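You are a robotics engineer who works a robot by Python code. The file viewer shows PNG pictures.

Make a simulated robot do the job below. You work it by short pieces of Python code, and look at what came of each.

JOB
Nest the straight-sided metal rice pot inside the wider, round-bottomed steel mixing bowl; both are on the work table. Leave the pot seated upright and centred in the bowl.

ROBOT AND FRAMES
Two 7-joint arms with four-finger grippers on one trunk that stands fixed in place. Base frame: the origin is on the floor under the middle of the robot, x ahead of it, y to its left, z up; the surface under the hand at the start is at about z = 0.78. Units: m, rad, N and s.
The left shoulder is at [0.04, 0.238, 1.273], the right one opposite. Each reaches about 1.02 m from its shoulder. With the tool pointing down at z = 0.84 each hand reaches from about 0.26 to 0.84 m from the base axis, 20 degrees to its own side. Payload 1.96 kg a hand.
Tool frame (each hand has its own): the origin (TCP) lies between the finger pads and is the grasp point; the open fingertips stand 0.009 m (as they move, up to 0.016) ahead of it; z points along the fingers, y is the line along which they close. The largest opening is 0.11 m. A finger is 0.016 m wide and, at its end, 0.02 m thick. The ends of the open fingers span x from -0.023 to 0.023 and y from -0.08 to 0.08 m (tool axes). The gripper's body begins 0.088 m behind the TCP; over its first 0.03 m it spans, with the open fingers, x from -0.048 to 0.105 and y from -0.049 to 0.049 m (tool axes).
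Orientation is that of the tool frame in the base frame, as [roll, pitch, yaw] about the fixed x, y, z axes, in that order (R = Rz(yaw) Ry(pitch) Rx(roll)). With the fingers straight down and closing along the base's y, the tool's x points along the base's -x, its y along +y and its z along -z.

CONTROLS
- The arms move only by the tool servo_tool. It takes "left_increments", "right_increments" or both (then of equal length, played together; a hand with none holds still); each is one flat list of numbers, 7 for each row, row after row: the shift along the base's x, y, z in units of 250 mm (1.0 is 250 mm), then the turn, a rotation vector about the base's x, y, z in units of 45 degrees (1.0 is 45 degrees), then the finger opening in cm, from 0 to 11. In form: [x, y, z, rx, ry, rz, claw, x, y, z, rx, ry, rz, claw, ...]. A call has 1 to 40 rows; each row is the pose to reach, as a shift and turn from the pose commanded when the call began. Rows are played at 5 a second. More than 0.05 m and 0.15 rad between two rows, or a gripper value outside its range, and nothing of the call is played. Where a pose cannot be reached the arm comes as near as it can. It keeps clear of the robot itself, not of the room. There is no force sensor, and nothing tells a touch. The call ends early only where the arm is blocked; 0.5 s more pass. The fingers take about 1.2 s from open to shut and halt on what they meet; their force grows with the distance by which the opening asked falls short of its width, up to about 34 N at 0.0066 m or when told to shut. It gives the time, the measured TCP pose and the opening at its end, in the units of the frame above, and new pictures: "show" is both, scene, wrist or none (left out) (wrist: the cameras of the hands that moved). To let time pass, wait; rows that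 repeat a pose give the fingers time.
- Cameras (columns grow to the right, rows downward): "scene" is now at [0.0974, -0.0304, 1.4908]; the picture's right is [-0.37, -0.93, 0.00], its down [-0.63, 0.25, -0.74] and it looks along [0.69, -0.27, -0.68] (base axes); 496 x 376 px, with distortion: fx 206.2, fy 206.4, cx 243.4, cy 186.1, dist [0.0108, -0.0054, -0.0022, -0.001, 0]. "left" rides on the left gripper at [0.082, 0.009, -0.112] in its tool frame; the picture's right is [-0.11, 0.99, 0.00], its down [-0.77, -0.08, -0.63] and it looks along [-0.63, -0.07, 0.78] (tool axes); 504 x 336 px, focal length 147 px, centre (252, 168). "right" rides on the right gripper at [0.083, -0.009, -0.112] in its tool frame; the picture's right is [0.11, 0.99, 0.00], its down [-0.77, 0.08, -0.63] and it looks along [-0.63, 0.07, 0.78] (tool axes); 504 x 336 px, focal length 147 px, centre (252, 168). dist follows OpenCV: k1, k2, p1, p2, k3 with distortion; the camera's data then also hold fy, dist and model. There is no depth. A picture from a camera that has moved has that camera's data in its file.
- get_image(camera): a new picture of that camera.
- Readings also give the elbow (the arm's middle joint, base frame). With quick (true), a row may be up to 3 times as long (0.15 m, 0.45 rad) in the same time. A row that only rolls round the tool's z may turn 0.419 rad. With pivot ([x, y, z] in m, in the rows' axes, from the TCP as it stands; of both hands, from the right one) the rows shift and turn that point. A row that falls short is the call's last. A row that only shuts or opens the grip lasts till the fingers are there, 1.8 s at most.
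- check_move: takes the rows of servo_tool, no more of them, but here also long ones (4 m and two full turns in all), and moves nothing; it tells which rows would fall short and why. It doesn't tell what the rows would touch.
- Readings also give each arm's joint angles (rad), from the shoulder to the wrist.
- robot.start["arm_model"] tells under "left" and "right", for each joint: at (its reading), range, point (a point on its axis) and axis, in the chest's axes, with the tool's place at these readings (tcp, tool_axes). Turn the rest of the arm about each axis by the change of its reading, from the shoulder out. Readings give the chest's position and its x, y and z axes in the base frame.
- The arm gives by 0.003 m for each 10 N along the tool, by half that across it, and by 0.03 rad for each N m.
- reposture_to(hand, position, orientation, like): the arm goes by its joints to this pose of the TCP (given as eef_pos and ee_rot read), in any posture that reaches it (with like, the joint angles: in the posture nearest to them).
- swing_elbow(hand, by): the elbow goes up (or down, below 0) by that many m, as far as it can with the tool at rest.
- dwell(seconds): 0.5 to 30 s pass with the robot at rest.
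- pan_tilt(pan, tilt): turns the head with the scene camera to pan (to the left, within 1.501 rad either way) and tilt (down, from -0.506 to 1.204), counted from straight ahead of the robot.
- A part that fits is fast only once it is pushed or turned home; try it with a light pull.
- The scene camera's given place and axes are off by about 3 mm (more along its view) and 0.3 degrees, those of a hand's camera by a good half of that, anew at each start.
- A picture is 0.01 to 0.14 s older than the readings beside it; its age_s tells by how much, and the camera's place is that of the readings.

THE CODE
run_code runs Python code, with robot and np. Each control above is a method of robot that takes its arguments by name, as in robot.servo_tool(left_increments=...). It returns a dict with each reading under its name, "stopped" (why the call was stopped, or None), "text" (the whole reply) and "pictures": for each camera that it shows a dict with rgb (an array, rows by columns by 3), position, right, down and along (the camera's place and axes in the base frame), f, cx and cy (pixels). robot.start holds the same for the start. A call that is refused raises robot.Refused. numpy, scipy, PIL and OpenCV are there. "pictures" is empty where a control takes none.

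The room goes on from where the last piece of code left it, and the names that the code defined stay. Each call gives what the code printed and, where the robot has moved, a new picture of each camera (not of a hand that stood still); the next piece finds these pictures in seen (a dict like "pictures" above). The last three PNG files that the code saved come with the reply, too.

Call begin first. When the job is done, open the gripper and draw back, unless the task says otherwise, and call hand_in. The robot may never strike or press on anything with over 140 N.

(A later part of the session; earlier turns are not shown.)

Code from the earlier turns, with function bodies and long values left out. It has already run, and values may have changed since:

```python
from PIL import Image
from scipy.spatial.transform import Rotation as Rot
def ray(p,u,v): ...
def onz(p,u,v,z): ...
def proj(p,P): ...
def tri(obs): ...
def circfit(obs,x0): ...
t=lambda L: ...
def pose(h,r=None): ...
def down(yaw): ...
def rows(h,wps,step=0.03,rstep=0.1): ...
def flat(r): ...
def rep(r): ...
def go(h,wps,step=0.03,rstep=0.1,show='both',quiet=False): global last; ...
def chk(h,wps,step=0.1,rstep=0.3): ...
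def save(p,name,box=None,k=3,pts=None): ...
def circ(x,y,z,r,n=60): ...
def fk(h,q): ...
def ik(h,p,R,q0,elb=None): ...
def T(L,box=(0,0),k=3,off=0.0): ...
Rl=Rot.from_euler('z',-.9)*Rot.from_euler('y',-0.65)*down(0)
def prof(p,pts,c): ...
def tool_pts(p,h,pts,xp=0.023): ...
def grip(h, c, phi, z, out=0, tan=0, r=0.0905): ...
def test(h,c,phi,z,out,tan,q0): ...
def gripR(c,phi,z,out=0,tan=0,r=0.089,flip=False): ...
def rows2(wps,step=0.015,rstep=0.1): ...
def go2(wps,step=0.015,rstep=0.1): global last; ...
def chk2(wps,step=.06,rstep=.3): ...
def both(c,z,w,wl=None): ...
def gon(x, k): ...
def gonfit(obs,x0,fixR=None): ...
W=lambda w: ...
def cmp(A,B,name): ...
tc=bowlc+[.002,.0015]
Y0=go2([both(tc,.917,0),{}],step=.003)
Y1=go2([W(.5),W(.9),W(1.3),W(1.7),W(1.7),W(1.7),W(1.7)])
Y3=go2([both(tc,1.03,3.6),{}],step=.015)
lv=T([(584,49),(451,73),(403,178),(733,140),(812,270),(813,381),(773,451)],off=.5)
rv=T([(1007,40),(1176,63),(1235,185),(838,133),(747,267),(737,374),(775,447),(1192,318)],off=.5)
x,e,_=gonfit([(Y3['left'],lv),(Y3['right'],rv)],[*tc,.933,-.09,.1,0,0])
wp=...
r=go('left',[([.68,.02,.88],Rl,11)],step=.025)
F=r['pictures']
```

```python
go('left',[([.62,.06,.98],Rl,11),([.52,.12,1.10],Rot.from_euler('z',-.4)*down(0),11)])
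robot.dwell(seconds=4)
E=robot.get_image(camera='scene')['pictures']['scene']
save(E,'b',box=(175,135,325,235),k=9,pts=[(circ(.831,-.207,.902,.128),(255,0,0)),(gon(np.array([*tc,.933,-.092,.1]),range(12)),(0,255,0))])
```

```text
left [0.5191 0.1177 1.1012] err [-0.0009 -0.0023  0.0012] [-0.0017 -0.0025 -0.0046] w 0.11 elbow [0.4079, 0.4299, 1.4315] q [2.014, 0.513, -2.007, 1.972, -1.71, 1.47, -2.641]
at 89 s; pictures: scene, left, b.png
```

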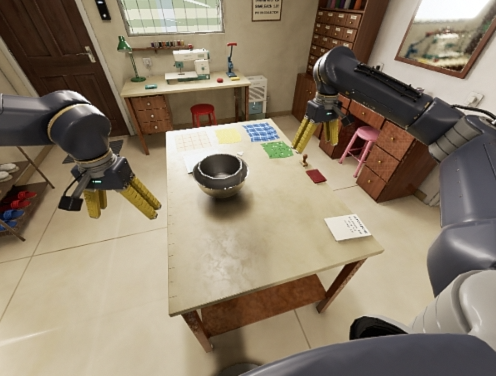

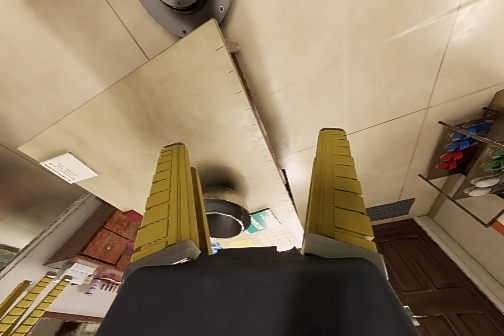

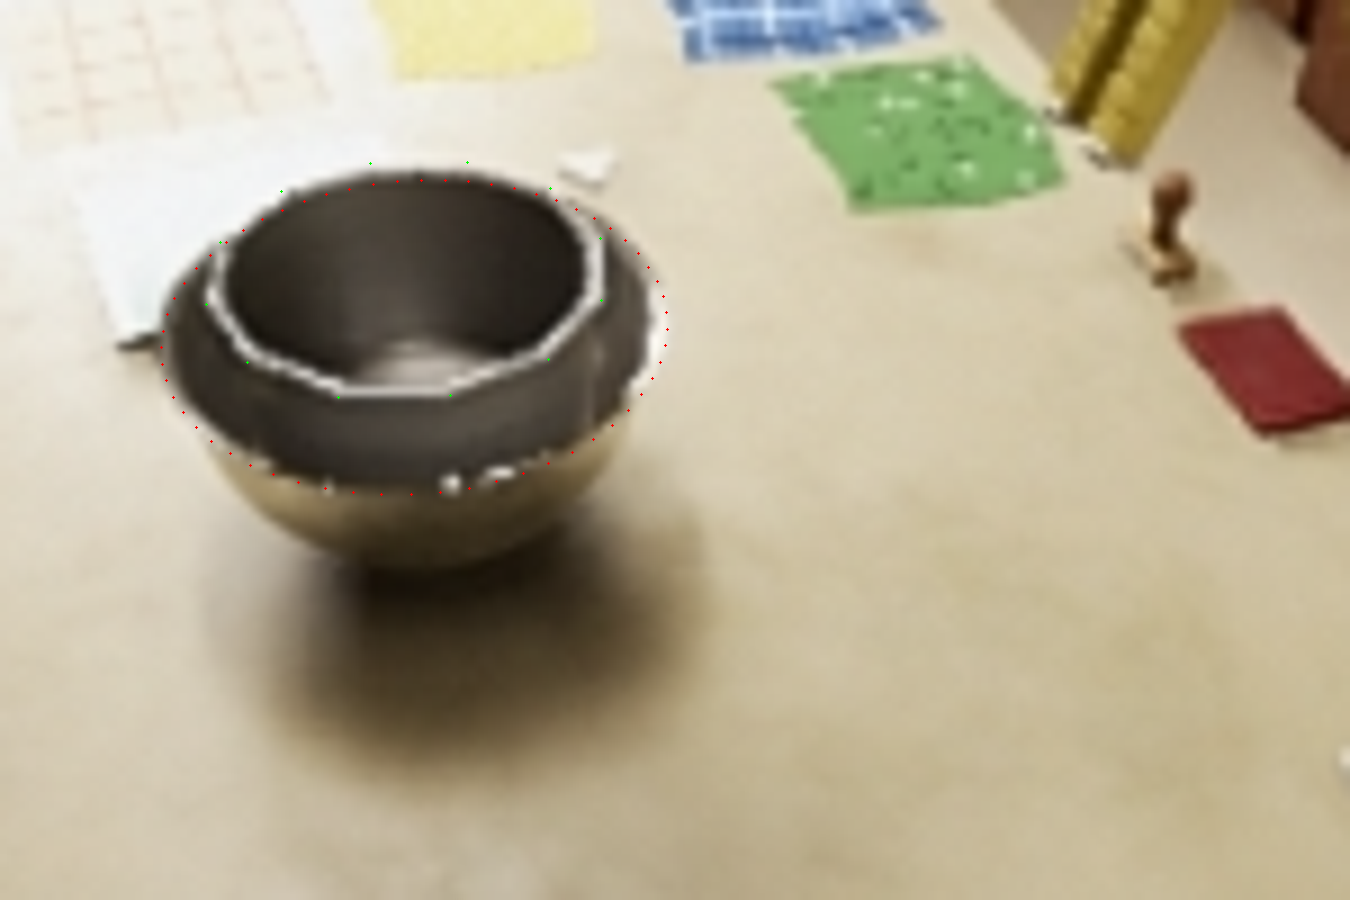

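Request:
hand_in()

```text
Handed in.
```

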